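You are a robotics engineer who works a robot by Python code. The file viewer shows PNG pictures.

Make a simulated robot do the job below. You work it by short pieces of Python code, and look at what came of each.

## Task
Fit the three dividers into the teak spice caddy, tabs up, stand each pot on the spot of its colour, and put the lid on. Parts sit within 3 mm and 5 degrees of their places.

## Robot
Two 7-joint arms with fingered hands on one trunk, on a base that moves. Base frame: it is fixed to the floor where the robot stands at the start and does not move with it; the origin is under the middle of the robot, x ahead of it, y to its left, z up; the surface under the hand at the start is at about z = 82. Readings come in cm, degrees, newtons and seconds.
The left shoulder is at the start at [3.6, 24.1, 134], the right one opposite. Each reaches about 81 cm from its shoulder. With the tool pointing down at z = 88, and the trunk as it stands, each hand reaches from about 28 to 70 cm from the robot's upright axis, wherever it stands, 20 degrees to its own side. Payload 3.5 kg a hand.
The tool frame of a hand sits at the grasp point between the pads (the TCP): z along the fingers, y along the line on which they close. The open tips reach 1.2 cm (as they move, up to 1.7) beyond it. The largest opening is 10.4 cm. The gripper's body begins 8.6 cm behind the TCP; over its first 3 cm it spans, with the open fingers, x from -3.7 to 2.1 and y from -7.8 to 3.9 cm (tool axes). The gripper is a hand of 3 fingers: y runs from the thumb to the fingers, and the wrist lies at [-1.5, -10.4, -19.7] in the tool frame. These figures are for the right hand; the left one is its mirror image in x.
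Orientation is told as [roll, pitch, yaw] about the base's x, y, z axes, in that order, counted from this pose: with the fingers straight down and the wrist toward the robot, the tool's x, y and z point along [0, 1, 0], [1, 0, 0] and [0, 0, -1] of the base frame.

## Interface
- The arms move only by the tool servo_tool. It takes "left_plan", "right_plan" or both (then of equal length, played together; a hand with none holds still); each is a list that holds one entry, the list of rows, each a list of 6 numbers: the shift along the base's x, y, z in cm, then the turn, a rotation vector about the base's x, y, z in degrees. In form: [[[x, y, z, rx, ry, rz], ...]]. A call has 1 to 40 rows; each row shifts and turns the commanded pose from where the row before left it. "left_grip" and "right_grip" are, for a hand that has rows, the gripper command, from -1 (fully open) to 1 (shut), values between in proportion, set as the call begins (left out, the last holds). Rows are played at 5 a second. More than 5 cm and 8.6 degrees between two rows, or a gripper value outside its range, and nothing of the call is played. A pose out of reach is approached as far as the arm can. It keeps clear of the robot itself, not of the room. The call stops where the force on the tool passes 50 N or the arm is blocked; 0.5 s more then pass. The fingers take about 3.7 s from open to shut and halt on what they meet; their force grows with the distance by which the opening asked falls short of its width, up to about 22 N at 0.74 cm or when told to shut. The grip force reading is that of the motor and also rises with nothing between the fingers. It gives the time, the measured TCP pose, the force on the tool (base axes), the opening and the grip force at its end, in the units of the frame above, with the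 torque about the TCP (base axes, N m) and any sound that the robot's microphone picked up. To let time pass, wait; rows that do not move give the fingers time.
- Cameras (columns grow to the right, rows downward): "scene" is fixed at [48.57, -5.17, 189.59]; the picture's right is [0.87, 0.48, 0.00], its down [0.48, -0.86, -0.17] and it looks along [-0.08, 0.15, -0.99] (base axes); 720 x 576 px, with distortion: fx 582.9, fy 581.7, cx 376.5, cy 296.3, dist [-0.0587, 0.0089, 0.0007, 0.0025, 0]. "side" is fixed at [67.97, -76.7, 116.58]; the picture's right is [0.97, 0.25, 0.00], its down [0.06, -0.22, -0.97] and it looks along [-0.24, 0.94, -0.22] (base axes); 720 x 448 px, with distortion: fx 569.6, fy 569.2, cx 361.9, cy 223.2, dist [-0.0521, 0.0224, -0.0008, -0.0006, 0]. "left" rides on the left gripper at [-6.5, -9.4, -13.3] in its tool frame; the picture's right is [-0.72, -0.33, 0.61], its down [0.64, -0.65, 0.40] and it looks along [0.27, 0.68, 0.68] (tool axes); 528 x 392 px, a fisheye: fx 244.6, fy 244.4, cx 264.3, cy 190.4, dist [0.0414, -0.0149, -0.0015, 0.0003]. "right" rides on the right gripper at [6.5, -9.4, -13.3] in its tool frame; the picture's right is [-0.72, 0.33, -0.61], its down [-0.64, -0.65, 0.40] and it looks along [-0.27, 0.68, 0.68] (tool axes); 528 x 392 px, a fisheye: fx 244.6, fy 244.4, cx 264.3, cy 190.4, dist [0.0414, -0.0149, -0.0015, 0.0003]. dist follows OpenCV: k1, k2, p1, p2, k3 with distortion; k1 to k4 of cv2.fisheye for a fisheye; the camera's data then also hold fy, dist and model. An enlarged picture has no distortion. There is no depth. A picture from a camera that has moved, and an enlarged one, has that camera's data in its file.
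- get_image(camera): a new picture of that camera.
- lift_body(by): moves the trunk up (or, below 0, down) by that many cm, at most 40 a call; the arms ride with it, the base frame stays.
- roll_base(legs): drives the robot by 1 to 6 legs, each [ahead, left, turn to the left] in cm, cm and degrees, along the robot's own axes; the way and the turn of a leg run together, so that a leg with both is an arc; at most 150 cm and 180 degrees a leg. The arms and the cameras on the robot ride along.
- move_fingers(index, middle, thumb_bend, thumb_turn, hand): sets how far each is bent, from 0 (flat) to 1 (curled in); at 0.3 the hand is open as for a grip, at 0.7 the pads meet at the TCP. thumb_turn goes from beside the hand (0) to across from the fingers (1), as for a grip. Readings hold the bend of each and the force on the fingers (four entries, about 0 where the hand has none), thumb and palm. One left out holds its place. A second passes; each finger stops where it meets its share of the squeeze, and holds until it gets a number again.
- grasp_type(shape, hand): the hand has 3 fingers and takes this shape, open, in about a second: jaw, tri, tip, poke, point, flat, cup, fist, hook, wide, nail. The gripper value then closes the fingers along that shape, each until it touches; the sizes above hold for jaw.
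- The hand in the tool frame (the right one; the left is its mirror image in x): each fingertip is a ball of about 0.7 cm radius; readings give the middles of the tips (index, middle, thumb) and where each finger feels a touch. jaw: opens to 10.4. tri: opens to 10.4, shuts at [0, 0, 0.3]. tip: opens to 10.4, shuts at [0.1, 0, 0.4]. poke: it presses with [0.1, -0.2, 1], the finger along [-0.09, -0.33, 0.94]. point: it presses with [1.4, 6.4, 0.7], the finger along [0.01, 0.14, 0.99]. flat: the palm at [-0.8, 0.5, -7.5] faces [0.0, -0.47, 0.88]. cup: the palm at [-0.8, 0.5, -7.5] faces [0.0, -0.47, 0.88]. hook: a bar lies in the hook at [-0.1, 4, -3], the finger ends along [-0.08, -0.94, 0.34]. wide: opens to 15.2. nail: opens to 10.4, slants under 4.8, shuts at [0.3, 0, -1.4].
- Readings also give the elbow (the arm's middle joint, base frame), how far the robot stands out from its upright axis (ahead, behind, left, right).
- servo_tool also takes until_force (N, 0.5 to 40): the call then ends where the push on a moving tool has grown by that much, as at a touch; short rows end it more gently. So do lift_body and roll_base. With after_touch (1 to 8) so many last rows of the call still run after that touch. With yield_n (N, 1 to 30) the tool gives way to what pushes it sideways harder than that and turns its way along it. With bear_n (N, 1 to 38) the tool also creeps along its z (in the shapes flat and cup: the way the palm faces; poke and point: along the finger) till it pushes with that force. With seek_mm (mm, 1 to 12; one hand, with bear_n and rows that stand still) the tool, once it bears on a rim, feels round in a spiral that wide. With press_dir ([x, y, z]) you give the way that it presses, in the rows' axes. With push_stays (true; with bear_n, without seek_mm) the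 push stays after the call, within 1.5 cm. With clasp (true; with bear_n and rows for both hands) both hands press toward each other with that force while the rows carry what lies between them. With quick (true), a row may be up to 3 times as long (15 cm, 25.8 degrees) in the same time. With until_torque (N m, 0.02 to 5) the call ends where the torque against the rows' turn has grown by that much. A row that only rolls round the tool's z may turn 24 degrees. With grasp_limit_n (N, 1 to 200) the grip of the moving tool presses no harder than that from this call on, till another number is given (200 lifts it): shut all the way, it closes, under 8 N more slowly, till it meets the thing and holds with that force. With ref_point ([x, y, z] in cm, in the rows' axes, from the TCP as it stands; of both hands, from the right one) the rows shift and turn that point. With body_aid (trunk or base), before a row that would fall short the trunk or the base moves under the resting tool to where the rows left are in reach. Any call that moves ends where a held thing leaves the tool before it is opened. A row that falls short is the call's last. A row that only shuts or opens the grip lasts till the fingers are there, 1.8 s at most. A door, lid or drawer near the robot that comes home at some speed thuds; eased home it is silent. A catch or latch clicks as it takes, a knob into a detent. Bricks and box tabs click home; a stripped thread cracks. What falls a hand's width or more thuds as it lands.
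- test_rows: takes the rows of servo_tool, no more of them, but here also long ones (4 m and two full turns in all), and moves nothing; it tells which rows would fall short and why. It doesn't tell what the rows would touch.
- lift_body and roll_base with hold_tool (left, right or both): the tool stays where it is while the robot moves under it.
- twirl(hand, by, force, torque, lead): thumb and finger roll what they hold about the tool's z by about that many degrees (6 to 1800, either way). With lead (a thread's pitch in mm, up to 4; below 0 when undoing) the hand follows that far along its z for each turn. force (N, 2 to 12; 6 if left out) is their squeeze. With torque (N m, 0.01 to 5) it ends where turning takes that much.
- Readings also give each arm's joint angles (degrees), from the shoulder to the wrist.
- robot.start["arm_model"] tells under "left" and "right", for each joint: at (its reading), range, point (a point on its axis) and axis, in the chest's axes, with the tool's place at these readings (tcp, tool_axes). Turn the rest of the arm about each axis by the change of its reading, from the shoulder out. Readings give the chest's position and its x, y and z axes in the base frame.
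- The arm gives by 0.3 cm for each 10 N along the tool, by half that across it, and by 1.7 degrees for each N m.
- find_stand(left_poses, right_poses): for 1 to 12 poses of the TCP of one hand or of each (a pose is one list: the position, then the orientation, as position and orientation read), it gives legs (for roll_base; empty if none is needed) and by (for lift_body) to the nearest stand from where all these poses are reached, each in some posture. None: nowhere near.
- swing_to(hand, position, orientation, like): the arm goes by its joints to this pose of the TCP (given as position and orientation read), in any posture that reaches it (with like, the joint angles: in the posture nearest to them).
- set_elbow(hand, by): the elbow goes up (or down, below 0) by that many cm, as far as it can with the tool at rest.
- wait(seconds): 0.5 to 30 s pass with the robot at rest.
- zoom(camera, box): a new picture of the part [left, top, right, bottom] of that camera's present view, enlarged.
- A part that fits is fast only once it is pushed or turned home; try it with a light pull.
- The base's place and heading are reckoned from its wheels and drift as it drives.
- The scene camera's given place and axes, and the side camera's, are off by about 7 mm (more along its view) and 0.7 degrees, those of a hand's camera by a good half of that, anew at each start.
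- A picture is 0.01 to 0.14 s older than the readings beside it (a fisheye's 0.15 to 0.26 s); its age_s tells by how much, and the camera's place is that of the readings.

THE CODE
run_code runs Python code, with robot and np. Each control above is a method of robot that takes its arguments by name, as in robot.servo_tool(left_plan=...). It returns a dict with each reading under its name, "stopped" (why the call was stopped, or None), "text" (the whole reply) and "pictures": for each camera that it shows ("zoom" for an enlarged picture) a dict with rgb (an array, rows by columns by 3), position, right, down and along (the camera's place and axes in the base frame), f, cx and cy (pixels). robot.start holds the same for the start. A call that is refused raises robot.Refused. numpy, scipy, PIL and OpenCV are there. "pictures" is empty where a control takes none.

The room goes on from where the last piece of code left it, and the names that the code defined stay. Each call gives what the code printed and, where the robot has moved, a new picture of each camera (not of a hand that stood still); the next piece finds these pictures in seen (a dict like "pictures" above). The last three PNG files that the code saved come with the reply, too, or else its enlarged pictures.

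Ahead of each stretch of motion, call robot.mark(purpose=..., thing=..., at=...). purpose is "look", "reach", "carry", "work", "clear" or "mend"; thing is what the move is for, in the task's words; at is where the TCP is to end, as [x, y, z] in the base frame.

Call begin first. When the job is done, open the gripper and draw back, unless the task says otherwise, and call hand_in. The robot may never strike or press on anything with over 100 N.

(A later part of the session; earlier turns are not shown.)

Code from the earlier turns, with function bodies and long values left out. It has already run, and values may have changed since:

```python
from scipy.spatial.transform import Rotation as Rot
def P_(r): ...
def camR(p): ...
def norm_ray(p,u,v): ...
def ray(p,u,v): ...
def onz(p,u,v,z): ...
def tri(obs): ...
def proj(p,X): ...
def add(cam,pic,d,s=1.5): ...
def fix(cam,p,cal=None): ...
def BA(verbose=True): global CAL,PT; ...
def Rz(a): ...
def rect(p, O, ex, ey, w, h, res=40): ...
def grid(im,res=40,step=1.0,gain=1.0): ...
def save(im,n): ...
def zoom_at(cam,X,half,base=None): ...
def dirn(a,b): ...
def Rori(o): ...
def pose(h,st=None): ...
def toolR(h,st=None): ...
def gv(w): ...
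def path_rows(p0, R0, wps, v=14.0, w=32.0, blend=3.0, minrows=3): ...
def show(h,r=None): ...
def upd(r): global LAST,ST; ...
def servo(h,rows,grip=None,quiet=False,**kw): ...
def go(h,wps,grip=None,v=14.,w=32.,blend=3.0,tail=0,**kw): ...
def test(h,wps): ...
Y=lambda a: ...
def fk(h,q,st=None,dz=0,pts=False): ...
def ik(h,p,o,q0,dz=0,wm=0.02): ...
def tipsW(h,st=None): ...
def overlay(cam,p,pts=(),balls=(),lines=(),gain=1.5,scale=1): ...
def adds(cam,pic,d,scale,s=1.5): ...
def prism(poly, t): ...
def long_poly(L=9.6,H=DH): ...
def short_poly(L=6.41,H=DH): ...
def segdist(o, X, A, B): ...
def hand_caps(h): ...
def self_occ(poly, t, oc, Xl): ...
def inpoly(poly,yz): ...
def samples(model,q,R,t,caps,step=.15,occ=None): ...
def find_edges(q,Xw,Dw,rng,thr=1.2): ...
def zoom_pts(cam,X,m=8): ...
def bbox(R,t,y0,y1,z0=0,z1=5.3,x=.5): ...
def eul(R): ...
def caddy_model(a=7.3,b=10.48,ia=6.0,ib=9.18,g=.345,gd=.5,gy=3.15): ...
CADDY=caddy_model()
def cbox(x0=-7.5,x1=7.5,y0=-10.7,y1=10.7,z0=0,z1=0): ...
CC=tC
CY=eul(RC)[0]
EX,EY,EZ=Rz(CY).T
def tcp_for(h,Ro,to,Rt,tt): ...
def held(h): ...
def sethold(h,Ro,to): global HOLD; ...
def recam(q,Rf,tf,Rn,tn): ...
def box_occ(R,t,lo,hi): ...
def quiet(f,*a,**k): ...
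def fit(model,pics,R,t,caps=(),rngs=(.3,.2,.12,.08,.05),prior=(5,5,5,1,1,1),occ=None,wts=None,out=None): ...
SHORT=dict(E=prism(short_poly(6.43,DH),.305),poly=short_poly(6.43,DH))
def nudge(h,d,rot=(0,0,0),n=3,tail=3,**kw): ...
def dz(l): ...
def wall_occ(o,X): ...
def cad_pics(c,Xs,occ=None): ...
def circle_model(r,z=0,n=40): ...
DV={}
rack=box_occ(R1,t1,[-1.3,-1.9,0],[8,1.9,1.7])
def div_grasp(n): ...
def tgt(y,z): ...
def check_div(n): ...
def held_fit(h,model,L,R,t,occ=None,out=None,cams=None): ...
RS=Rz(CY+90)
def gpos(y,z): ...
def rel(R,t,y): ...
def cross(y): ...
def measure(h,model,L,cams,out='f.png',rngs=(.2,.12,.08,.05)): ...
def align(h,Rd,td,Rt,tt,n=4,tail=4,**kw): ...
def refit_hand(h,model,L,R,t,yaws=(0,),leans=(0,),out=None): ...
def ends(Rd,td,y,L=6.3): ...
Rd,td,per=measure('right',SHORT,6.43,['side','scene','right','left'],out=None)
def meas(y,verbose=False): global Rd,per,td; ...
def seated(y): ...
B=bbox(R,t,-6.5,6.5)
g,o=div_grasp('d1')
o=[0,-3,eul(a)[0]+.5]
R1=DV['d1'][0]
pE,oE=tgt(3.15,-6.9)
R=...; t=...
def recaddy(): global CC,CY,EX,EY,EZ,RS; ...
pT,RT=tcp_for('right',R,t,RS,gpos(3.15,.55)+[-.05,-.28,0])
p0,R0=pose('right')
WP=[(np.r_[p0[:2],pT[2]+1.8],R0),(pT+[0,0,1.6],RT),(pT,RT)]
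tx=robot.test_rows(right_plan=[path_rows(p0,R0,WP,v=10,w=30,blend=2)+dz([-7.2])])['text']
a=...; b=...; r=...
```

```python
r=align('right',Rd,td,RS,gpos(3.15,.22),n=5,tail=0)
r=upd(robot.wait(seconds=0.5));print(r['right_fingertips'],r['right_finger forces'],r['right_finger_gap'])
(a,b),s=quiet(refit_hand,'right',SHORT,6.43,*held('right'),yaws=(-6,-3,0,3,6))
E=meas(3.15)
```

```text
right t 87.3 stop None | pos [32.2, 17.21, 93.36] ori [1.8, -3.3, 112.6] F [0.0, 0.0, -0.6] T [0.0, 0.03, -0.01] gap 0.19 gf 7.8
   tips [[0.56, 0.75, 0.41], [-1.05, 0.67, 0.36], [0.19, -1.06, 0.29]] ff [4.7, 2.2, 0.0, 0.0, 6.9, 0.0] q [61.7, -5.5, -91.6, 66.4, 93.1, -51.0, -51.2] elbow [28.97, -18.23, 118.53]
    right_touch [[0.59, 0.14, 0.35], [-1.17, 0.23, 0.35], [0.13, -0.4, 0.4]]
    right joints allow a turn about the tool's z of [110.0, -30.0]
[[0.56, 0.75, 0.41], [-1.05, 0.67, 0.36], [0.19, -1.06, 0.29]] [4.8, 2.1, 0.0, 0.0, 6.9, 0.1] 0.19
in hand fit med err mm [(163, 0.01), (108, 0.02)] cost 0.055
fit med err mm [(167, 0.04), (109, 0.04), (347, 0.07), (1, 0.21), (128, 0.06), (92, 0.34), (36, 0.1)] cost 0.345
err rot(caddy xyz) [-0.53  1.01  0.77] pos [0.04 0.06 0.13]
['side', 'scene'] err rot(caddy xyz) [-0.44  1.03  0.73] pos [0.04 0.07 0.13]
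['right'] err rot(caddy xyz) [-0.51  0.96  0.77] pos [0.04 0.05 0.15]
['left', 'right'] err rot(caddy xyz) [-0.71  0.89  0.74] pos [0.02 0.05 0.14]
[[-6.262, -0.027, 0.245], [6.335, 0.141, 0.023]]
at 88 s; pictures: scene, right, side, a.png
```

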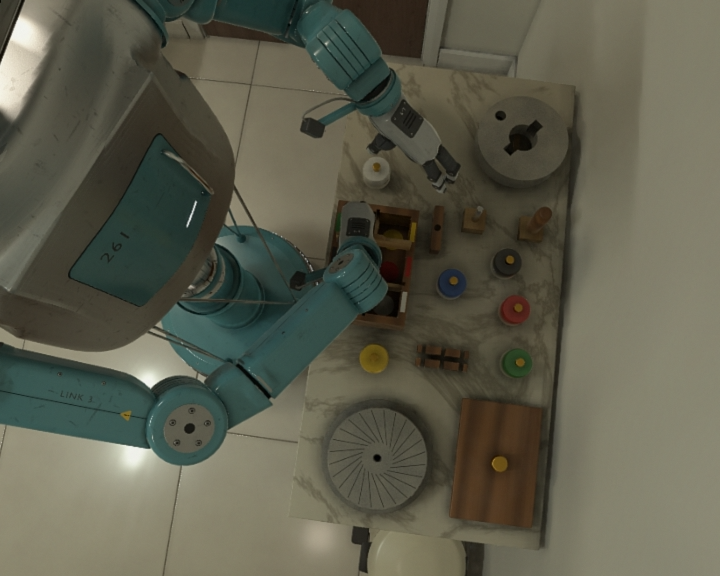

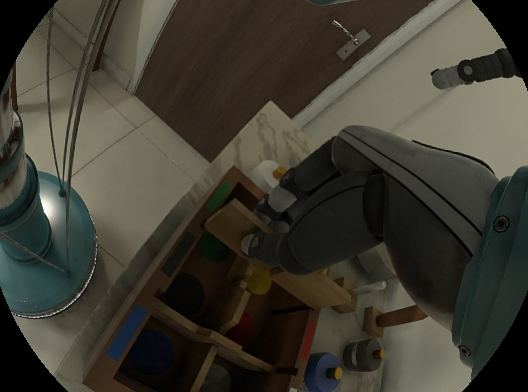

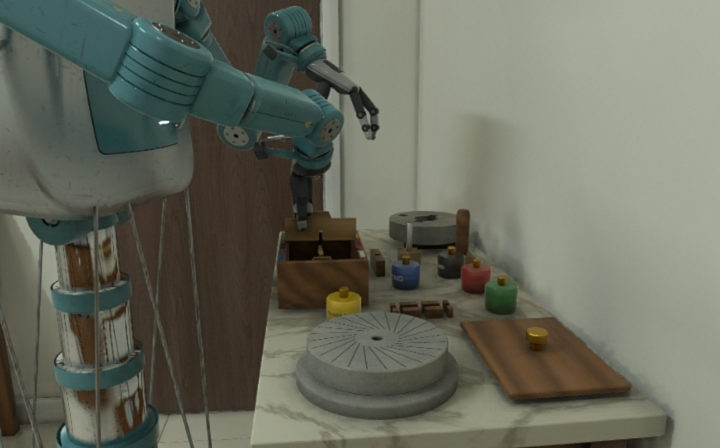

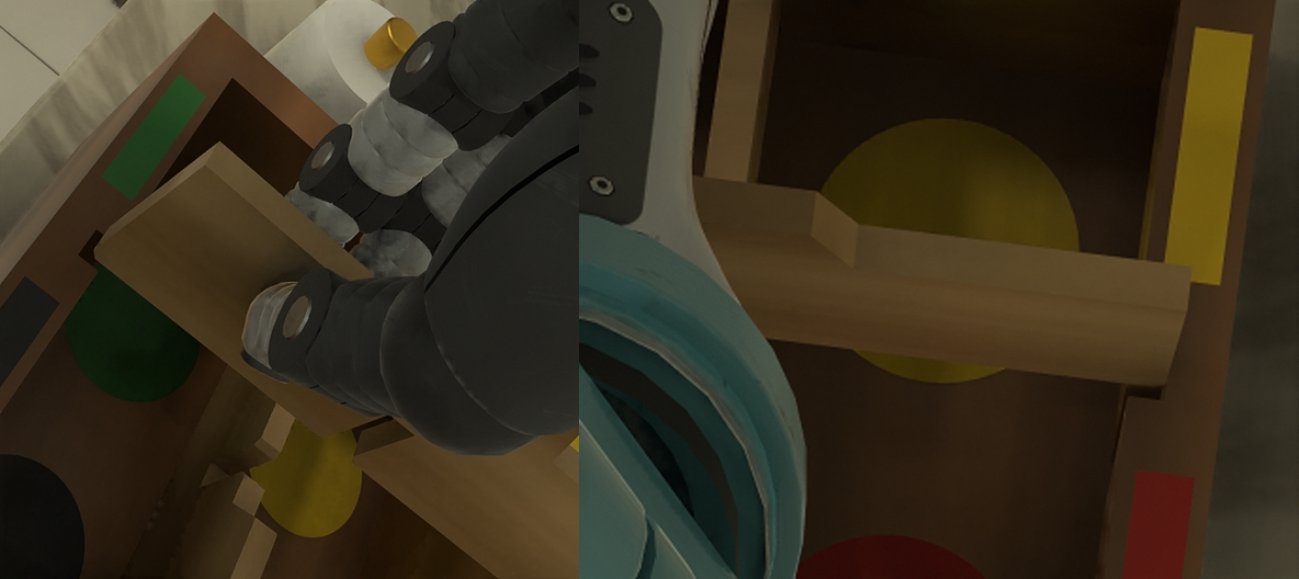

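```python
def settle_meas(y):
    r=upd(robot.wait(seconds=0.5));print(r['right_fingertips'],r['right_finger forces'],r['right_mean force'])
    quiet(refit_hand,'right',SHORT,6.43,*held('right'),yaws=(-6,-3,0,3,6))
    return meas(y)
Rt=Rot.from_rotvec(.3*EY,degrees=True).as_matrix()@RS
r=align('right',Rd,td,Rt,gpos(3.15,.1),n=3,tail=0)
E=settle_meas(3.15)
if np.abs(E[:,1]).max()<.04:
    r=servo('right',dz([-.07]*7),until_force=2)
    E=settle_meas(3.15)
```

```text
right t 88.6 stop None | pos [32.05, 17.14, 93.05] ori [1.1, -4.0, 112.2] F [0.4, 0.1, 0.1] T [-0.01, -0.01, 0.01] gap 0.19 gf 7.6
   tips [[0.56, 0.75, 0.41], [-1.05, 0.67, 0.36], [0.19, -1.06, 0.29]] ff [4.8, 2.1, 0.0, 0.1, 6.8, 0.0] q [61.4, -4.7, -91.7, 67.6, 92.4, -49.8, -50.6] elbow [29.11, -18.63, 118.4]
    right_touch [[0.57, 0.22, 0.39], [-1.18, 0.24, 0.23], [0.13, -0.39, 0.26]]
    right joints allow a turn about the tool's z of [110.0, -30.0]
[[0.56, 0.75, 0.41], [-1.05, 0.67, 0.36], [0.19, -1.06, 0.29]] [4.9, 2.2, 0.0, 0.1, 7.1, 0.0] [-0.26, -0.07, 0.01]
in hand fit med err mm [(129, 0.01), (60, 0.01)] cost 0.048
fit med err mm [(129, 0.09), (60, 0.06), (340, 0.05), (3, 0.2), (141, 0.08), (91, 0.13), (43, 0.12)] cost 0.344
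err rot(caddy xyz) [0.13 0.34 0.25] pos [-0.06  0.07  0.03]
['side', 'scene'] err rot(caddy xyz) [0.17 0.35 0.23] pos [-0.06  0.07  0.03]
['right'] err rot(caddy xyz) [0.1  0.32 0.31] pos [-0.05  0.08  0.03]
['left', 'right'] err rot(caddy xyz) [-0.09  0.18  0.25] pos [-0.06  0.07  0.03]
[[-6.359, 0.047, 0.068], [6.241, 0.102, -0.008]]
at 89 s; pictures: scene, side, a.png
```

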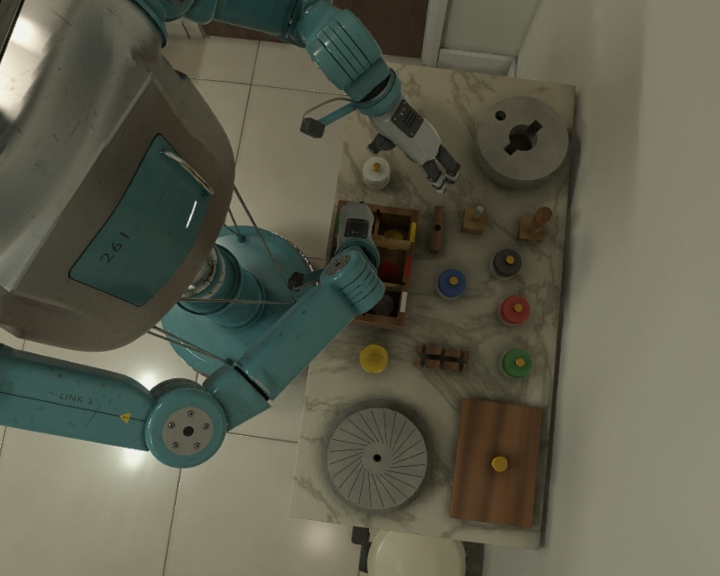

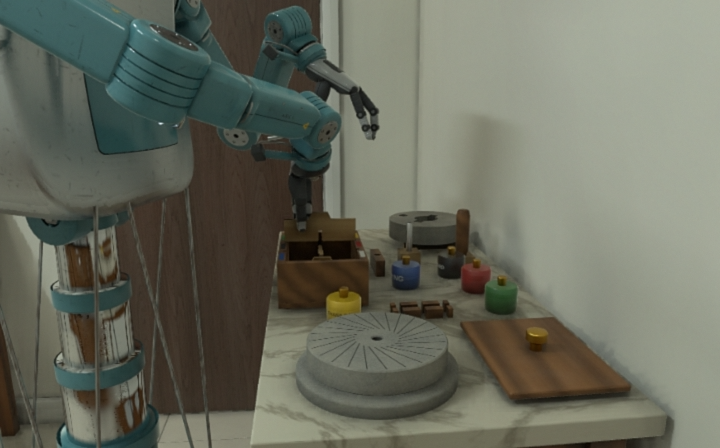

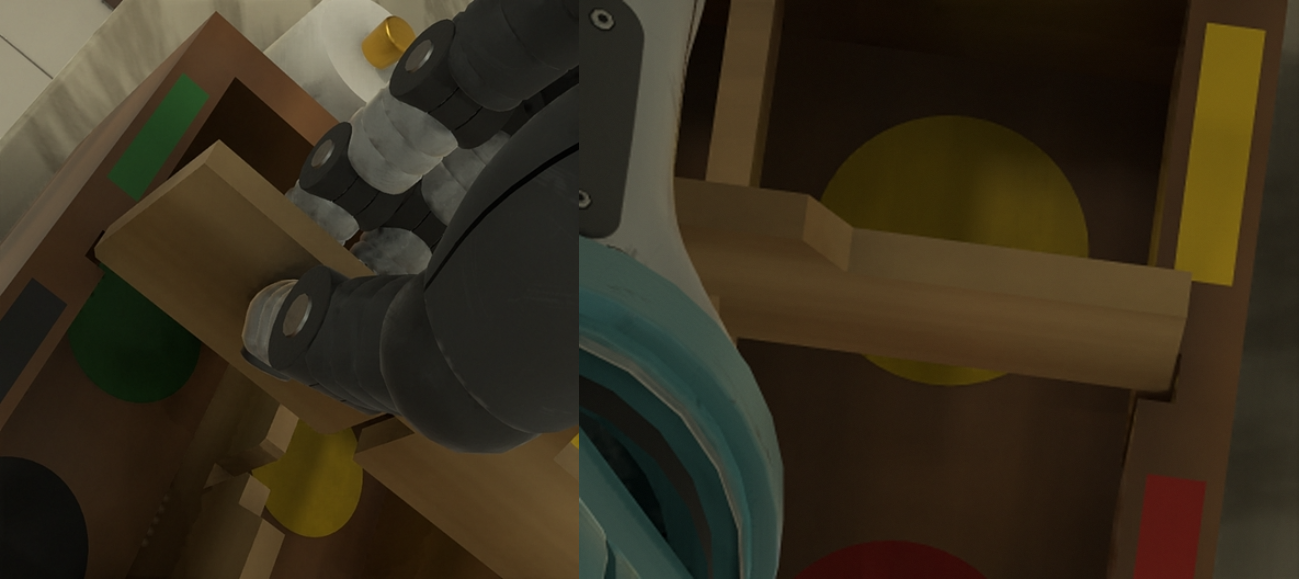

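```python
r=nudge('right',[.04,-.07,0.0],[0,0,-.2],n=2,tail=0)
E=settle_meas(3.15)
if np.abs(E[:,1]).max()<.045:
    r=servo('right',dz([-.07]*7),until_force=2)
    E=settle_meas(3.15)
```

```text
right t 89.8 stop None | pos [32.17, 17.13, 93.09] ori [0.8, -4.0, 111.7] F [0.1, 0.5, -1.0] T [-0.01, 0.01, -0.04] gap 0.19 gf 8.0
   tips [[0.56, 0.75, 0.41], [-1.05, 0.67, 0.36], [0.12, -0.94, 0.28]] ff [4.7, 2.2, 0.0, 0.0, 7.0, 0.0] q [61.2, -4.4, -91.8, 68.0, 91.9, -49.3, -50.2] elbow [29.32, -18.88, 118.11]
    right_touch [[0.53, 0.25, 0.49], [-1.07, 0.19, 0.32], [0.11, -0.4, 0.32]]
    right joints allow a turn about the tool's z of [110.0, -30.0]
[[0.56, 0.75, 0.41], [-1.05, 0.67, 0.36], [0.12, -0.94, 0.28]] [4.8, 2.2, 0.0, 0.0, 6.9, 0.0] [0.15, -0.2, -0.01]
in hand fit med err mm [(153, 0.01), (88, 0.02)] cost 0.066
fit med err mm [(154, 0.06), (86, 0.05), (338, 0.05), (3, 0.11), (140, 0.04), (93, 0.17), (39, 0.07)] cost 0.317
err rot(caddy xyz) [-0.04  0.93  0.22] pos [-0.04 -0.05 -0.11]
['side', 'scene'] err rot(caddy xyz) [-0.04  0.96  0.13] pos [-0.04 -0.05 -0.11]
['right'] err rot(caddy xyz) [0.   0.84 0.21] pos [-0.03 -0.05 -0.11]
['left', 'right'] err rot(caddy xyz) [-0.11  0.78  0.18] pos [-0.04 -0.06 -0.11]
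[[-6.341, -0.077, -0.008], [6.257, -0.03, -0.213]]
at 90 s; pictures: scene, side, a.png
```

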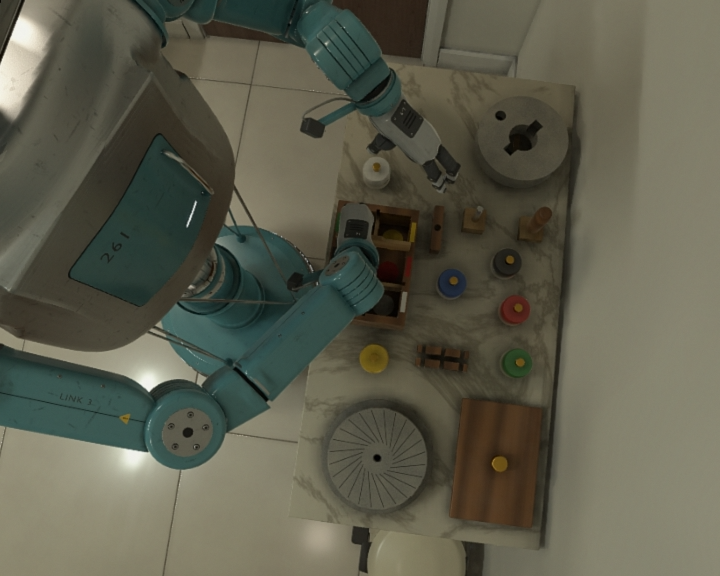

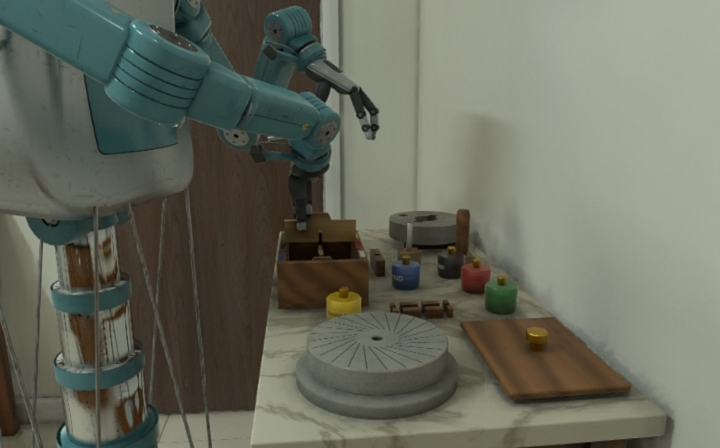

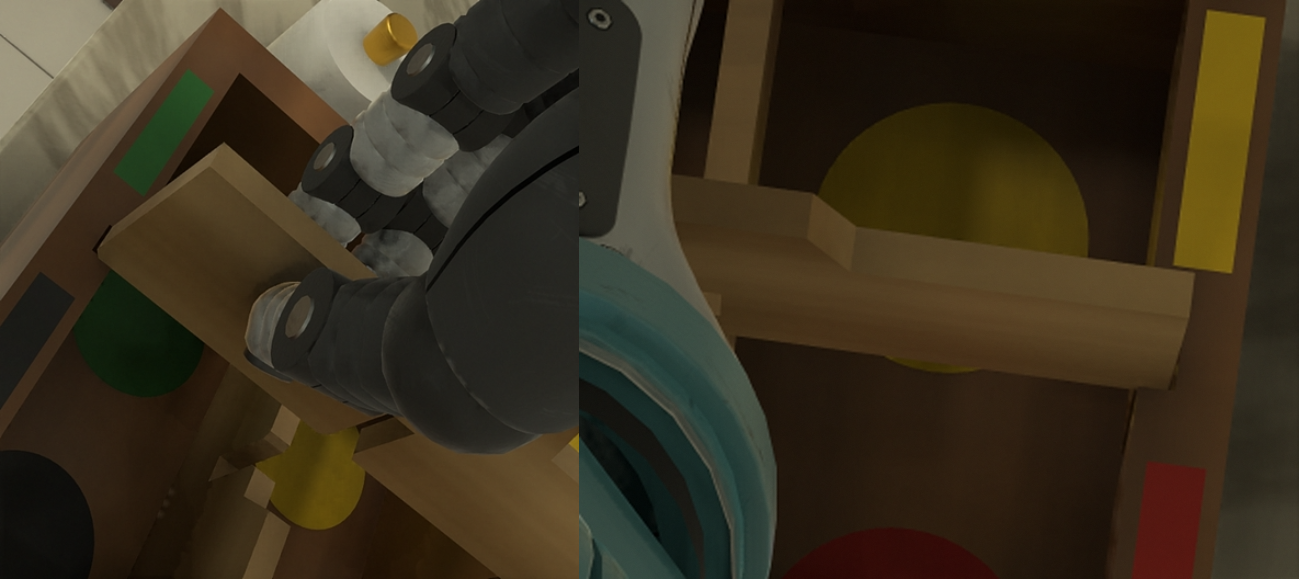

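```python
d=Rz(CY)@np.array([.02,.05,0])/2
r=servo('right',[[float(d[0]),float(d[1]),0,0,0,0]]*2+dz([-.06]*6),until_force=2)
E=settle_meas(3.15)
```

```text
right t 92.6 stop stopped in row 8 (right hand): the force on the tool changed by as much as was asked; the commanded pose now lies on the row's line, as far along as the tool got | pos [32.21, 17.2, 92.8] ori [0.8, -4.0, 111.7] F [0.0, 0.6, -0.1] T [-0.04, -0.01, -0.04] gap 0.18 gf 7.9
   tips [[0.65, 0.61, 0.43], [-1.04, 0.84, 0.36], [-0.1, -0.93, 0.29]] ff [5.7, 1.5, 0.0, 0.1, 7.5, 0.1] q [61.0, -4.7, -91.7, 67.1, 92.0, -49.4, -50.8] elbow [28.83, -18.76, 118.33]
    right_touch [[0.68, 0.13, 0.32], [-1.13, 0.12, 0.31], [0.02, -0.39, 0.38]]
    right joints allow a turn about the tool's z of [110.0, -30.0]
    stopped in row 8 (right hand) the force on the tool changed by as much as was asked; the commanded pose now lies on the row's line, as far along as the tool got
[[0.65, 0.61, 0.43], [-1.04, 0.84, 0.36], [-0.1, -0.93, 0.29]] [5.6, 1.5, 0.0, 0.0, 7.5, 0.1] [-0.23, -0.46, -0.54]
in hand fit med err mm [(176, 0.01), (103, 0.01)] cost 0.042
fit med err mm [(175, 0.02), (103, 0.03), (299, 0.07), (6, 0.13), (140, 0.09), (91, 0.09), (36, 0.21)] cost 0.292
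err rot(caddy xyz) [-2.3   5.9   1.24] pos [-0.2  -0.1  -0.63]
['side', 'scene'] err rot(caddy xyz) [-2.2   5.91  1.24] pos [-0.19 -0.09 -0.63]
['right'] err rot(caddy xyz) [-2.33  5.84  1.21] pos [-0.2  -0.1  -0.62]
['left', 'right'] err rot(caddy xyz) [-2.38  5.81  1.19] pos [-0.2  -0.11 -0.61]
[[-6.466, -0.225, 0.024], [6.064, 0.021, -1.275]]
at 93 s; pictures: scene, side, a.png
```

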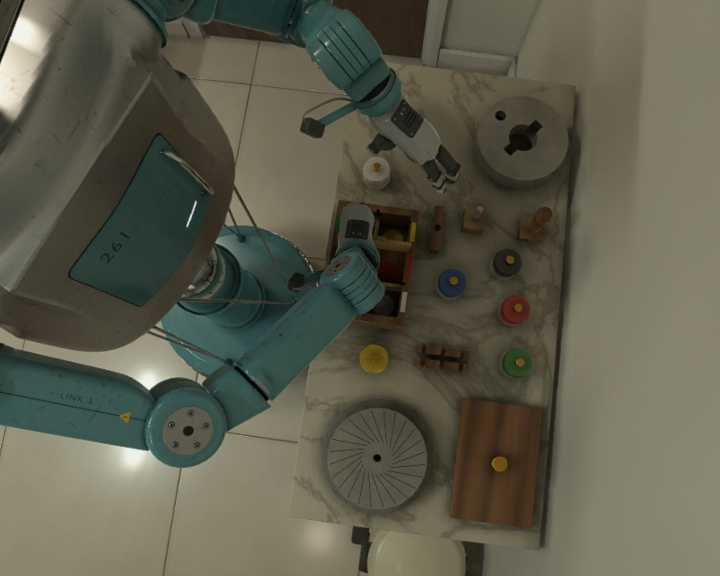

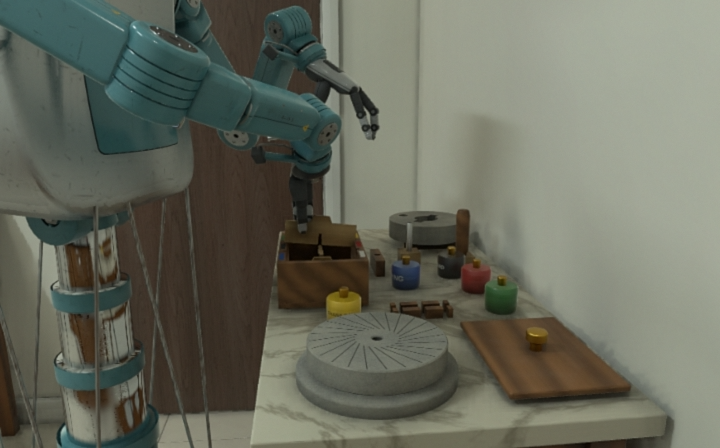

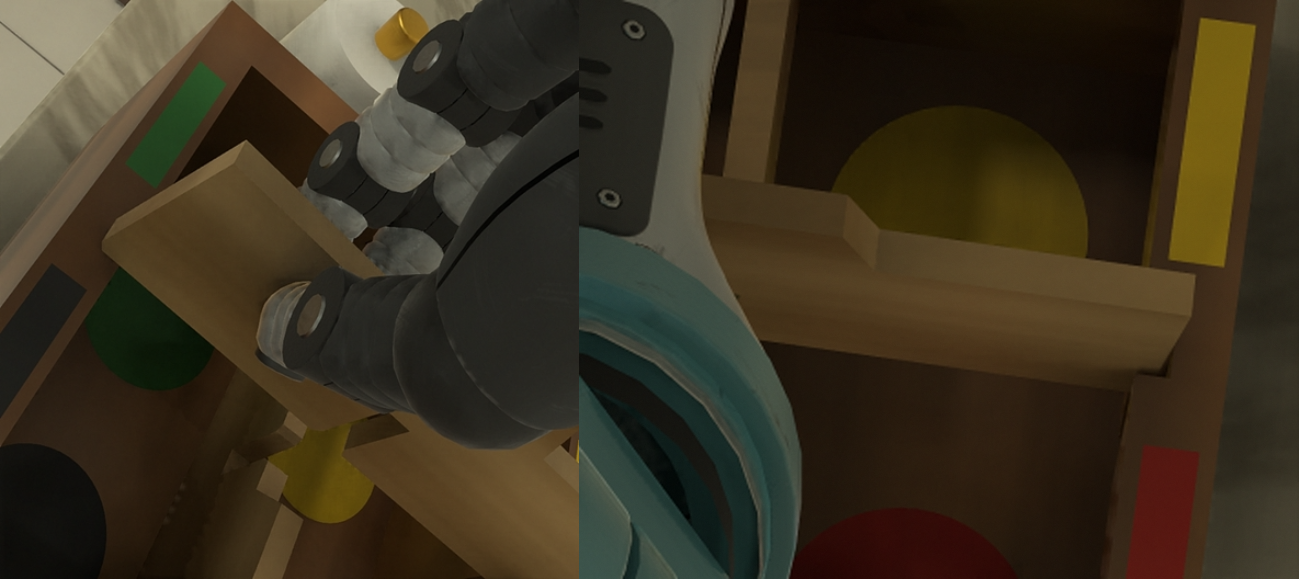

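```python
robot.mark(purpose='mend',thing='second short divider',at=[32.2,17.2,93.0])
def Rp(a): return Rot.from_rotvec(a*EY,degrees=True).as_matrix()@RS
r=align('right',Rd,td,Rp(2.5),gpos(3.15,-.12),n=4,tail=0)
E=settle_meas(3.15)
```

```text
right t 94.2 stop None | pos [32.18, 17.13, 93.24] ori [-2.5, -6.3, 111.0] F [0.3, -0.6, 0.0] T [-0.06, -0.01, -0.01] gap 0.18 gf 8.0
   tips [[0.72, 0.75, 0.36], [-1.04, 0.84, 0.36], [0.06, -0.97, 0.3]] ff [5.5, 1.5, 0.1, 0.1, 7.2, 0.0] q [60.3, -1.6, -92.0, 72.7, 88.6, -44.9, -48.6] elbow [29.02, -20.08, 118.15]
    right_touch [[0.68, 0.22, 0.41], [-1.12, 0.2, 0.3], [0.09, -0.39, 0.44]]
    right joints allow a turn about the tool's z of [100.0, -40.0]
[[0.72, 0.75, 0.36], [-1.04, 0.84, 0.36], [0.06, -0.97, 0.3]] [5.5, 1.5, 0.1, 0.0, 7.2, 0.0] [0.44, 0.36, 0.01]
in hand fit med err mm [(175, 0.01), (109, 0.02)] cost 0.084
fit med err mm [(174, 0.08), (109, 0.08), (341, 0.08), (15, 0.11), (161, 0.07), (78, 0.19), (56, 0.07)] cost 0.352
err rot(caddy xyz) [0.55 1.09 0.02] pos [-0.05  0.07 -0.07]
['side', 'scene'] err rot(caddy xyz) [0.55 1.06 0.04] pos [-0.04  0.07 -0.08]
['right'] err rot(caddy xyz) [0.39 1.07 0.08] pos [-0.04  0.07 -0.06]
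['left', 'right'] err rot(caddy xyz) [0.36 1.07 0.1 ] pos [-0.06  0.05 -0.04]
[[-6.35, 0.069, 0.049], [6.248, 0.074, -0.191]]
at 95 s; pictures: scene, right, side, a.png
```

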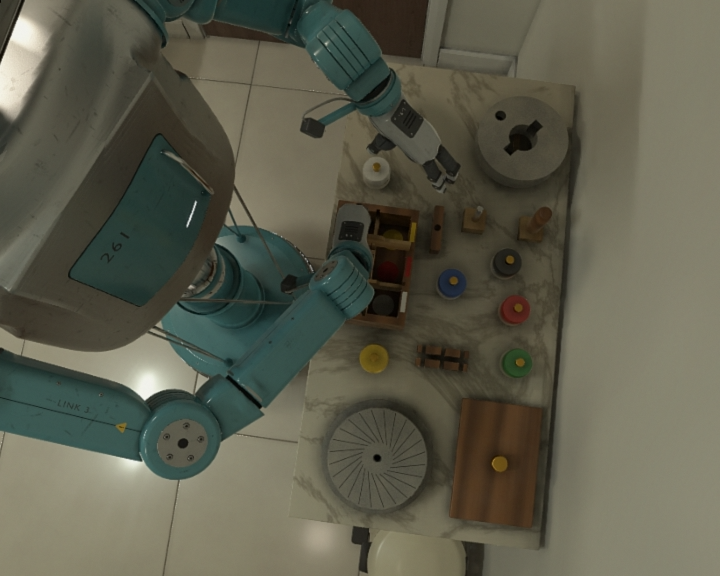

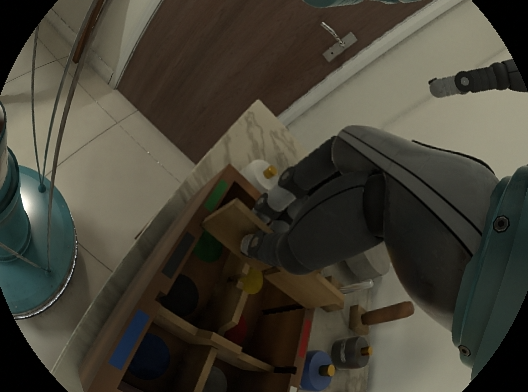

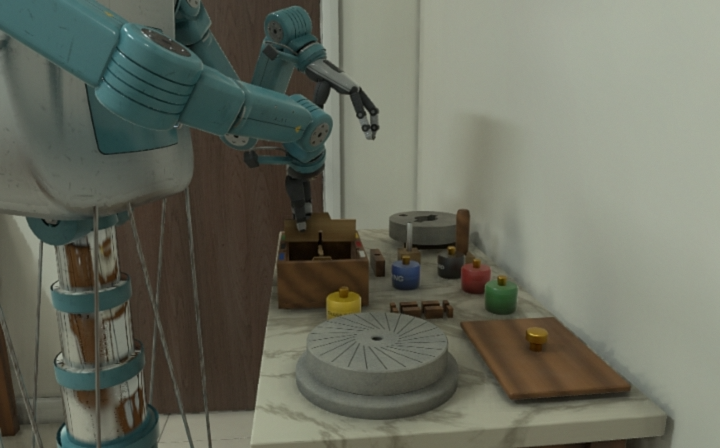

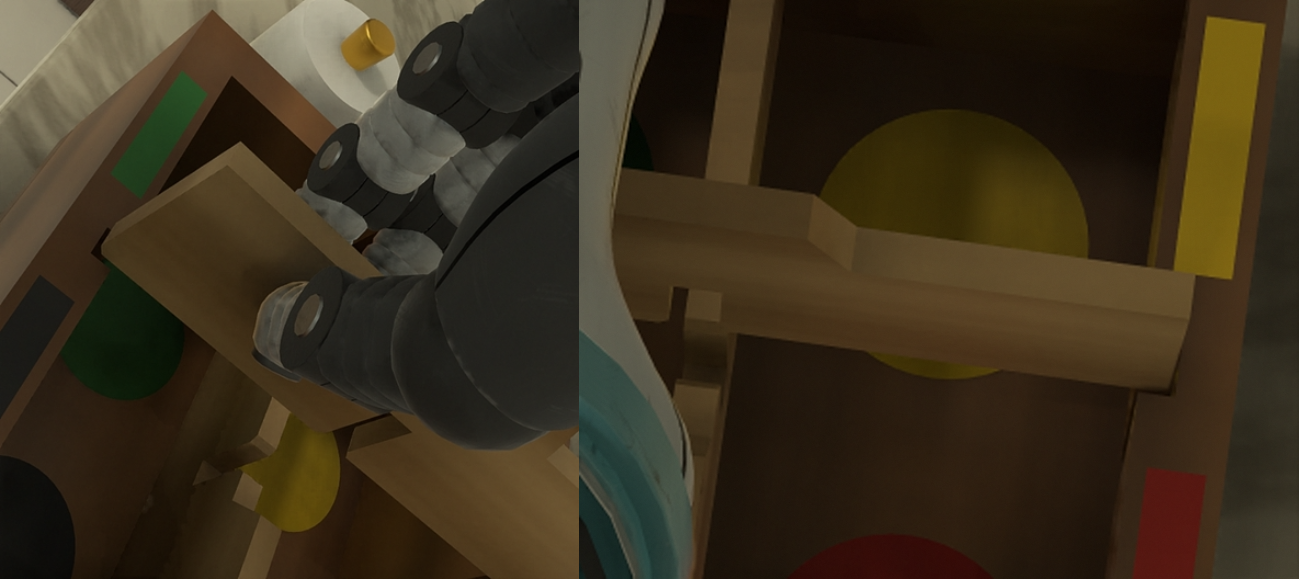

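```python
robot.mark(purpose='carry',thing='second short divider',at=[32.2,17.1,86.6])
d=Rz(CY)@np.array([.02,-.03,-.02])
r=servo('right',[[float(d[0]),float(d[1]),float(d[2]),0,0,0]]+dz([-.05]*3))
E=settle_meas(3.15)
```

```text
right t 95.7 stop None | pos [32.23, 17.1, 92.97] ori [-2.5, -6.3, 111.1] F [0.0, 0.2, 0.5] T [0.0, 0.04, -0.02] gap 0.18 gf 8.3
   tips [[0.65, 0.59, 0.36], [-1.04, 0.84, 0.36], [0.06, -0.97, 0.3]] ff [5.4, 1.6, 0.0, 0.1, 7.1, 0.1] q [60.2, -1.5, -91.9, 72.5, 88.8, -44.9, -49.0] elbow [28.97, -20.48, 117.82]
    right_touch [[0.74, 0.24, 0.39], [-1.18, 0.17, 0.27], [0.03, -0.38, 0.43]]
    right joints allow a turn about the tool's z of [100.0, -40.0]
[[0.65, 0.59, 0.36], [-1.04, 0.84, 0.36], [0.06, -0.97, 0.3]] [5.3, 1.6, 0.1, 0.0, 7.2, 0.0] [-0.15, 0.12, -0.08]
in hand fit med err mm [(176, 0.01), (112, 0.01)] cost 0.074
fit med err mm [(140, 0.05), (92, 0.08), (258, 0.26), (53, 0.1), (48, 0.21), (16, 0.18)] cost 0.646
err rot(caddy xyz) [1.93 2.53 0.41] pos [-0.12 -0.45  0.01]
['side', 'scene'] err rot(caddy xyz) [1.23 1.61 0.2 ] pos [-0.08 -0.47 -0.07]
['right'] err rot(caddy xyz) [0.71 2.96 0.57] pos [-0.13 -0.49  0.06]
['left', 'right'] err rot(caddy xyz) [0.95 2.76 0.4 ] pos [-0.13 -0.52  0.1 ]
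[[-6.412, -0.498, 0.284], [6.176, -0.4, -0.271]]
at 96 s; pictures: scene, side, a.png
```

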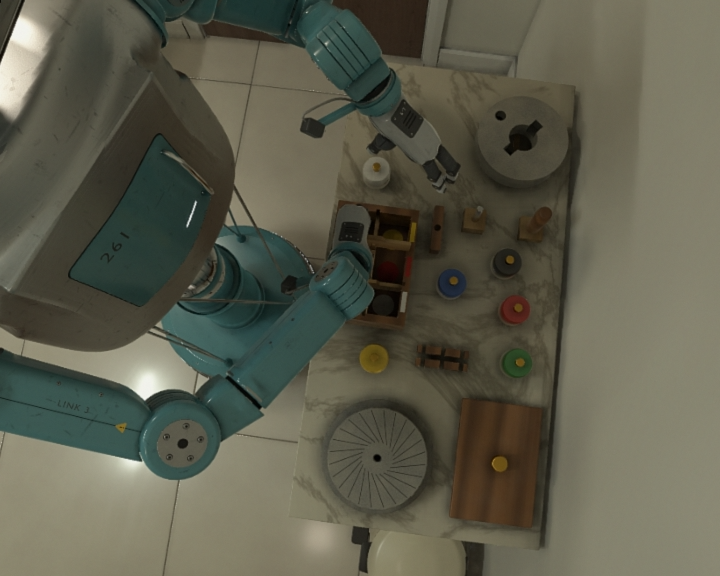

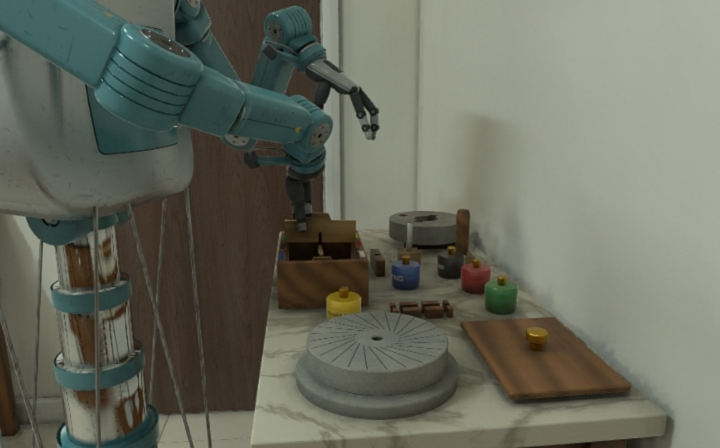

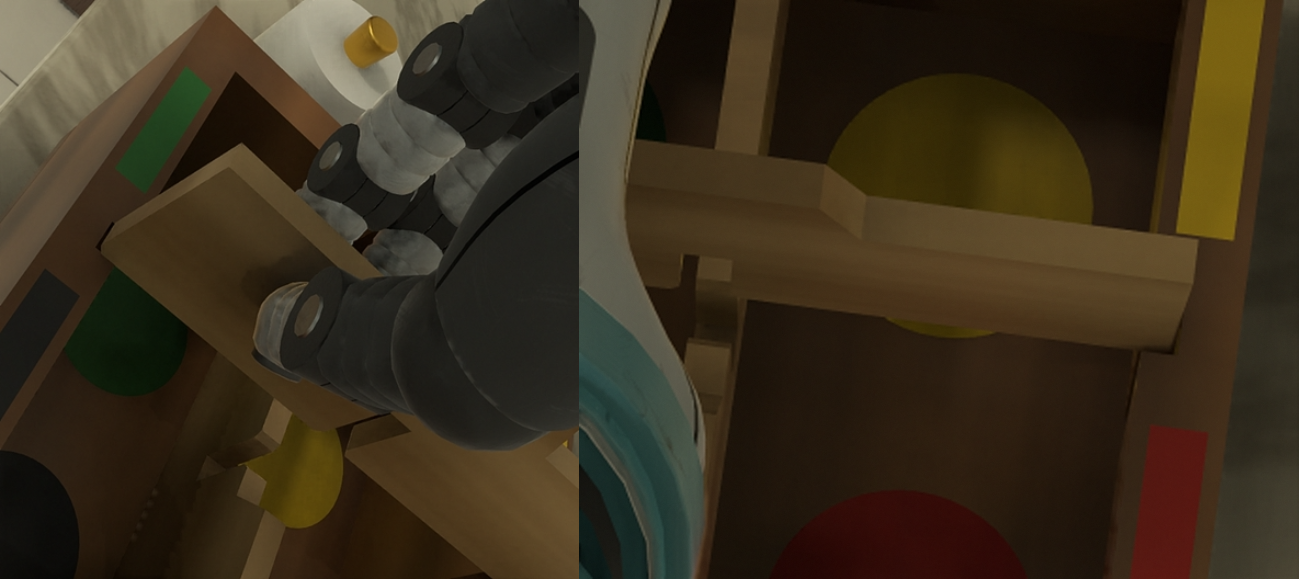

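```python
def fit_caddy_hand(h,occ=None,caps=None,guess=(-.08,-.28,0)):
    caps=caps or hand_caps('left')+hand_caps('right')
    cp=[zoom_pts(h,cbox(y0=0),5),zoom_pts(h,cbox(y1=0),5)];best=None
    for d in [(0,0,0),(.25,0,0),(-.25,0,0),(0,.25,0),(0,-.25,0),(.25,.25,0),(-.25,-.25,0)]:
        (Rf,tf),s=quiet(fit,CADDY,cp,Rz(CY),CC+np.array(guess)+d,caps,prior=(.3,.3,.5,.5,.5,.3),rngs=(.35,.25,.15,.08,.05),occ=occ)
        n=sum(x[0] for x in eval(s.split('mm')[1].split('cost')[0]));c=float(s.split('cost')[1])
        if best is None or n*(1-c)>best[0]: best=(n*(1-c),Rf,tf,s)
        if c<.12: break
    return best[1:]
import inspect
def measure(h,model,L,cams,out='f.png',rngs=(.12,.08,.05)):
    R,t=held(h);caps=hand_caps(h)+hand_caps('left' if h=='right' else 'right')
    dp=[zoom_pts(h,bbox(R,t,0,L,-1.5)),zoom_pts(h,bbox(R,t,-L,0,-1.5))]
    (R,t),s=quiet(fit,model,dp,R,t,caps,rngs=(.2,.12,.08,.05));print('in hand',s.strip());sethold(h,R,t)
    Rf,tf,s=fit_caddy_hand(h,box_occ(R,t,[-.5,-L-.2,-.2],[.5,L+.2,4.2]))
    print(h,'caddy seen',eul(Rf),tf-CC,s.strip())
    per={h:[recam(q,Rf,tf,Rz(CY),CC) for q in dp]};D=Rz(CY)@Rf.T;R,t=D@R,CC+D@(t-tf)
    caps=[(CC+D@(a-tf),CC+D@(b-tf),r) for a,b,r in hand_caps(h)]+hand_caps('left' if h=='right' else 'right')
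    occ=box_occ(R,t,[-.5,-L-.2,-.2],[.5,L+.2,4.2])
    for c in cams:
        if c!=h: per[c]=cad_pics(c,[bbox(R,t,-L,L,-1.5)] if c=='side' else [bbox(R,t,0,L,-1.5),bbox(R,t,-L,0,-1.5)],occ)
    R,t=fit(model,sum(per.values(),[]),R,t,caps,out=out,rngs=rngs,occ=wall_occ)
    return R,t,per
E=meas(3.15,True)
```

```text
in hand fit med err mm [(176, 0.01), (112, 0.02)] cost 0.077
right caddy seen [20.32  0.06 -0.06] [-0.13 -0.46  0.02] fit med err mm [(253, 0.03), (460, 0.03)] cost 0.065
side caddy seen [20.48  0.1  -0.01] [-0.  0. -0.] fit med err mm [(623, 0.02)] cost 0.069
scene caddy seen [20.47 -0.    0.  ] [ 0.01 -0.03  0.  ] fit med err mm [(221, 0.07), (253, 0.06)] cost 0.377
left caddy seen [20.44  0.28  0.1 ] [0.03 0.02 0.11] fit med err mm [(569, 0.05), (358, 0.04)] cost 0.139
fit med err mm [(173, 0.07), (109, 0.06), (332, 0.06), (13, 0.03), (159, 0.06), (78, 0.1), (55, 0.07)] cost 0.272

err rot(caddy xyz) [0.66 1.67 0.56] pos [-0.06  0.01 -0.19]
['side', 'scene'] err rot(caddy xyz) [0.68 1.65 0.51] pos [-0.05  0.01 -0.2 ]
['right'] err rot(caddy xyz) [0.54 1.6  0.56] pos [-0.05  0.01 -0.19]
['left', 'right'] err rot(caddy xyz) [0.5  1.61 0.58] pos [-0.06 -0.   -0.18]
[[-6.359, -0.057, -0.011], [6.235, 0.069, -0.378]]
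at 96 s; pictures: a.png
```

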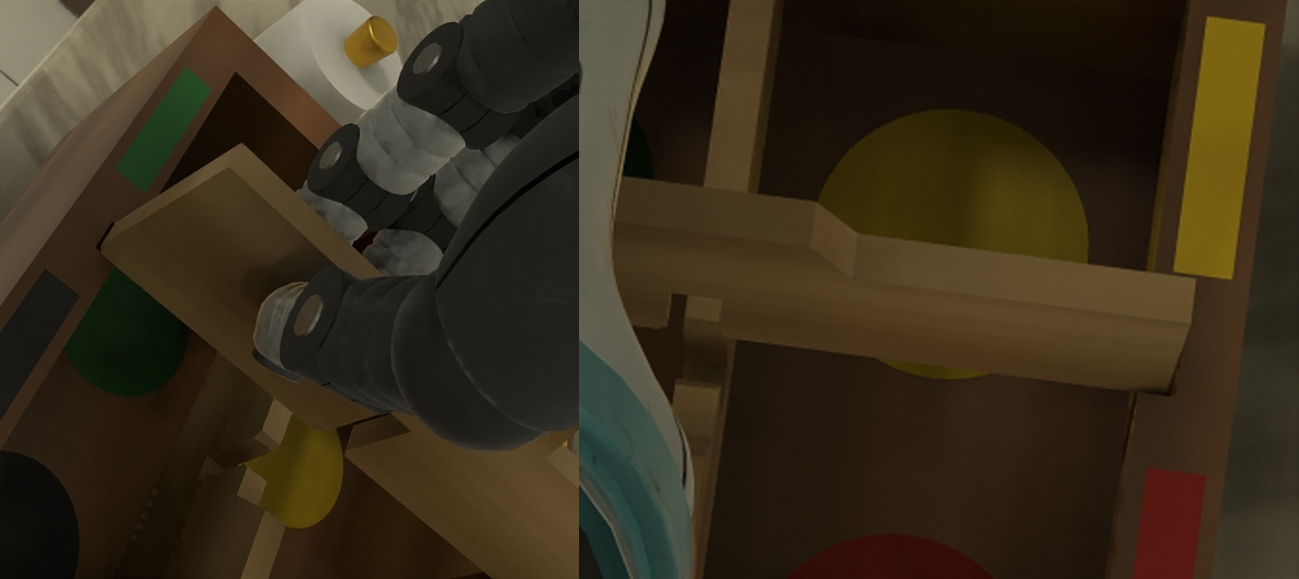

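```python
r=nudge('right',[.02,.07,0.0],[0,0,-.3],n=3,tail=0)
E=settle_meas(3.15)
```

```text
right t 97.0 stop None | pos [32.2, 17.11, 92.95] ori [-2.5, -6.3, 110.5] F [0.3, 0.6, 0.1] T [0.0, 0.02, 0.0] gap 0.22 gf 8.1
   tips [[0.69, 0.62, 0.31], [-1.13, 0.71, 0.36], [0.03, -0.98, 0.29]] ff [5.7, 1.6, 0.1, 0.0, 7.5, 0.0] q [60.2, -1.4, -92.1, 72.9, 88.2, -44.5, -48.0] elbow [29.03, -20.32, 117.7]
    right_touch [[0.61, 0.17, 0.31], [-1.12, 0.15, 0.28], [0.0, -0.41, 0.32]]
    right joints allow a turn about the tool's z of [100.0, -40.0]
[[0.69, 0.62, 0.31], [-1.13, 0.71, 0.36], [0.03, -0.98, 0.29]] [5.7, 1.7, 0.1, 0.0, 7.4, 0.0] [-0.17, -0.58, -0.4]
in hand fit med err mm [(166, 0.01), (100, 0.01)] cost 0.056
fit med err mm [(164, 0.03), (98, 0.04), (335, 0.08), (20, 0.05), (163, 0.06), (77, 0.18), (58, 0.1)] cost 0.28
err rot(caddy xyz) [ 2.75  1.96 -0.14] pos [-0.01  0.09 -0.2 ]
['side', 'scene'] err rot(caddy xyz) [ 2.8   1.97 -0.13] pos [-0.    0.09 -0.21]
['right'] err rot(caddy xyz) [ 2.65  1.86 -0.16] pos [-0.01  0.08 -0.19]
['left', 'right'] err rot(caddy xyz) [ 2.59  1.86 -0.15] pos [-0.02  0.07 -0.18]
[[-6.309, 0.096, 0.016], [6.284, 0.076, -0.416]]
at 98 s; pictures: scene, side, a.png
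```

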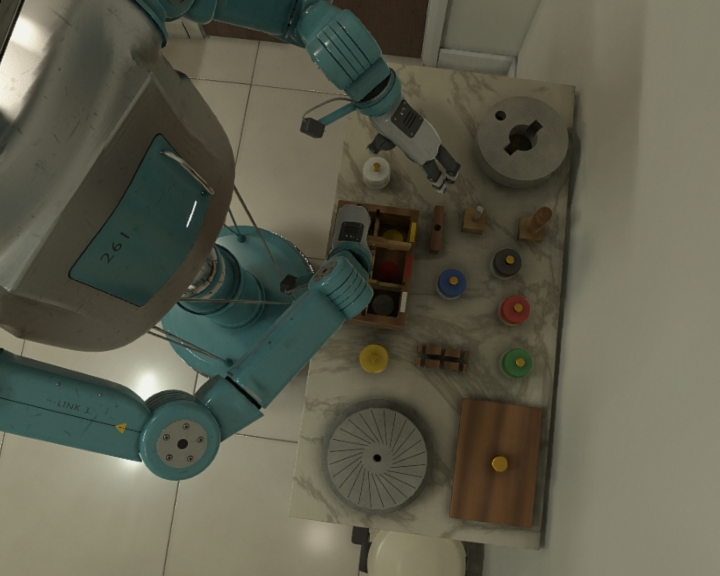

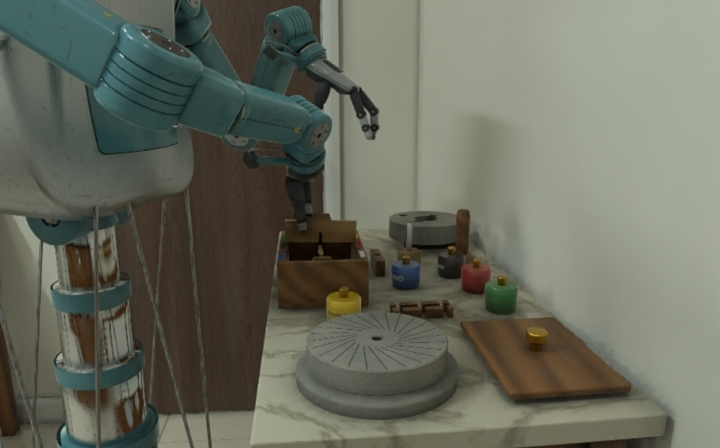

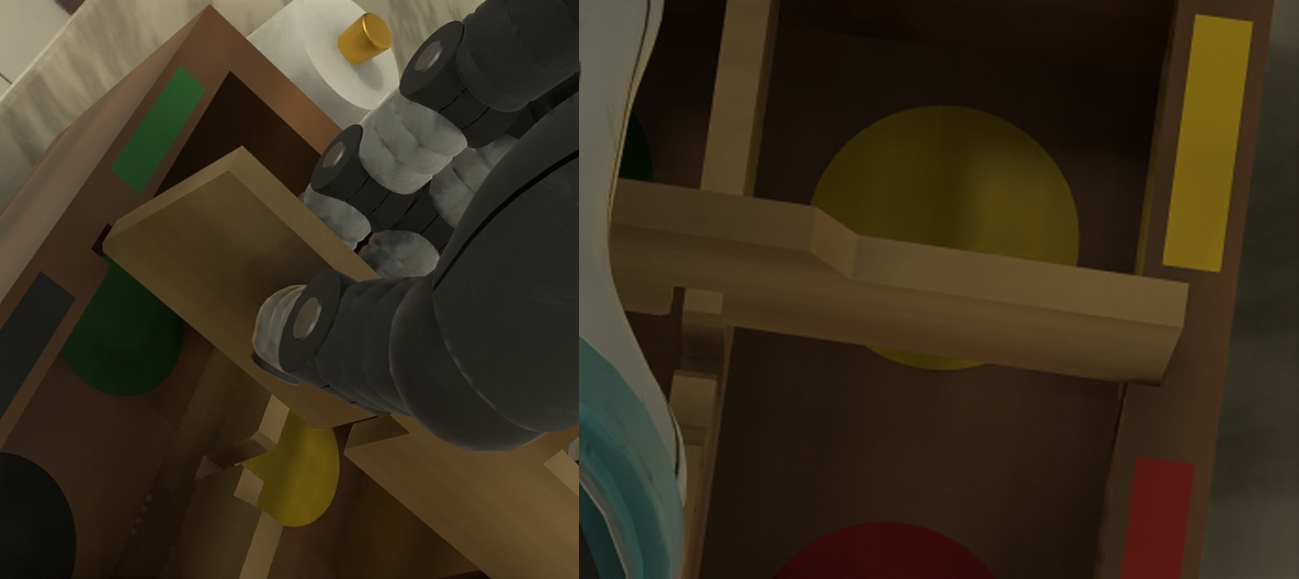

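```python
r=nudge('right',[0,-.01,-.16],[-2.0,-.6,0],n=5,tail=0)
E=settle_meas(3.15)
```

```text
right t 98.9 stop None | pos [32.07, 17.15, 92.9] ori [-3.0, -4.2, 110.5] F [-0.4, -0.8, -0.1] T [0.0, 0.02, -0.01] gap 0.22 gf 8.1
   tips [[0.65, 0.63, 0.36], [-1.13, 0.71, 0.36], [0.03, -0.98, 0.29]] ff [5.6, 1.7, 0.0, 0.0, 7.5, 0.0] q [61.1, -2.3, -93.3, 73.0, 85.9, -44.8, -45.1] elbow [29.1, -20.23, 118.22]
    right_touch [[0.65, 0.36, 0.27], [-1.06, 0.15, 0.41], [0.05, -0.35, 0.34]]
    right joints allow a turn about the tool's z of [100.0, -40.0]
[[0.65, 0.63, 0.36], [-1.13, 0.71, 0.36], [0.03, -0.98, 0.29]] [5.7, 1.7, 0.0, 0.1, 7.5, 0.1] [0.37, -0.14, -0.12]
in hand fit med err mm [(173, 0.01), (112, 0.02)] cost 0.081
fit med err mm [(170, 0.03), (107, 0.06), (338, 0.08), (22, 0.03), (164, 0.05), (71, 0.25), (57, 0.09)] cost 0.311
err rot(caddy xyz) [0.96 1.69 0.01] pos [ 0.05  0.07 -0.3 ]
['side', 'scene'] err rot(caddy xyz) [ 0.97  1.7  -0.02] pos [ 0.06  0.08 -0.31]
['right'] err rot(caddy xyz) [ 0.93  1.58 -0.01] pos [ 0.06  0.07 -0.29]
['left', 'right'] err rot(caddy xyz) [0.88 1.64 0.06] pos [ 0.04  0.06 -0.28]
[[-6.247, 0.069, -0.118], [6.347, 0.074, -0.489]]
at 99 s; pictures: scene, side, a.png
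```

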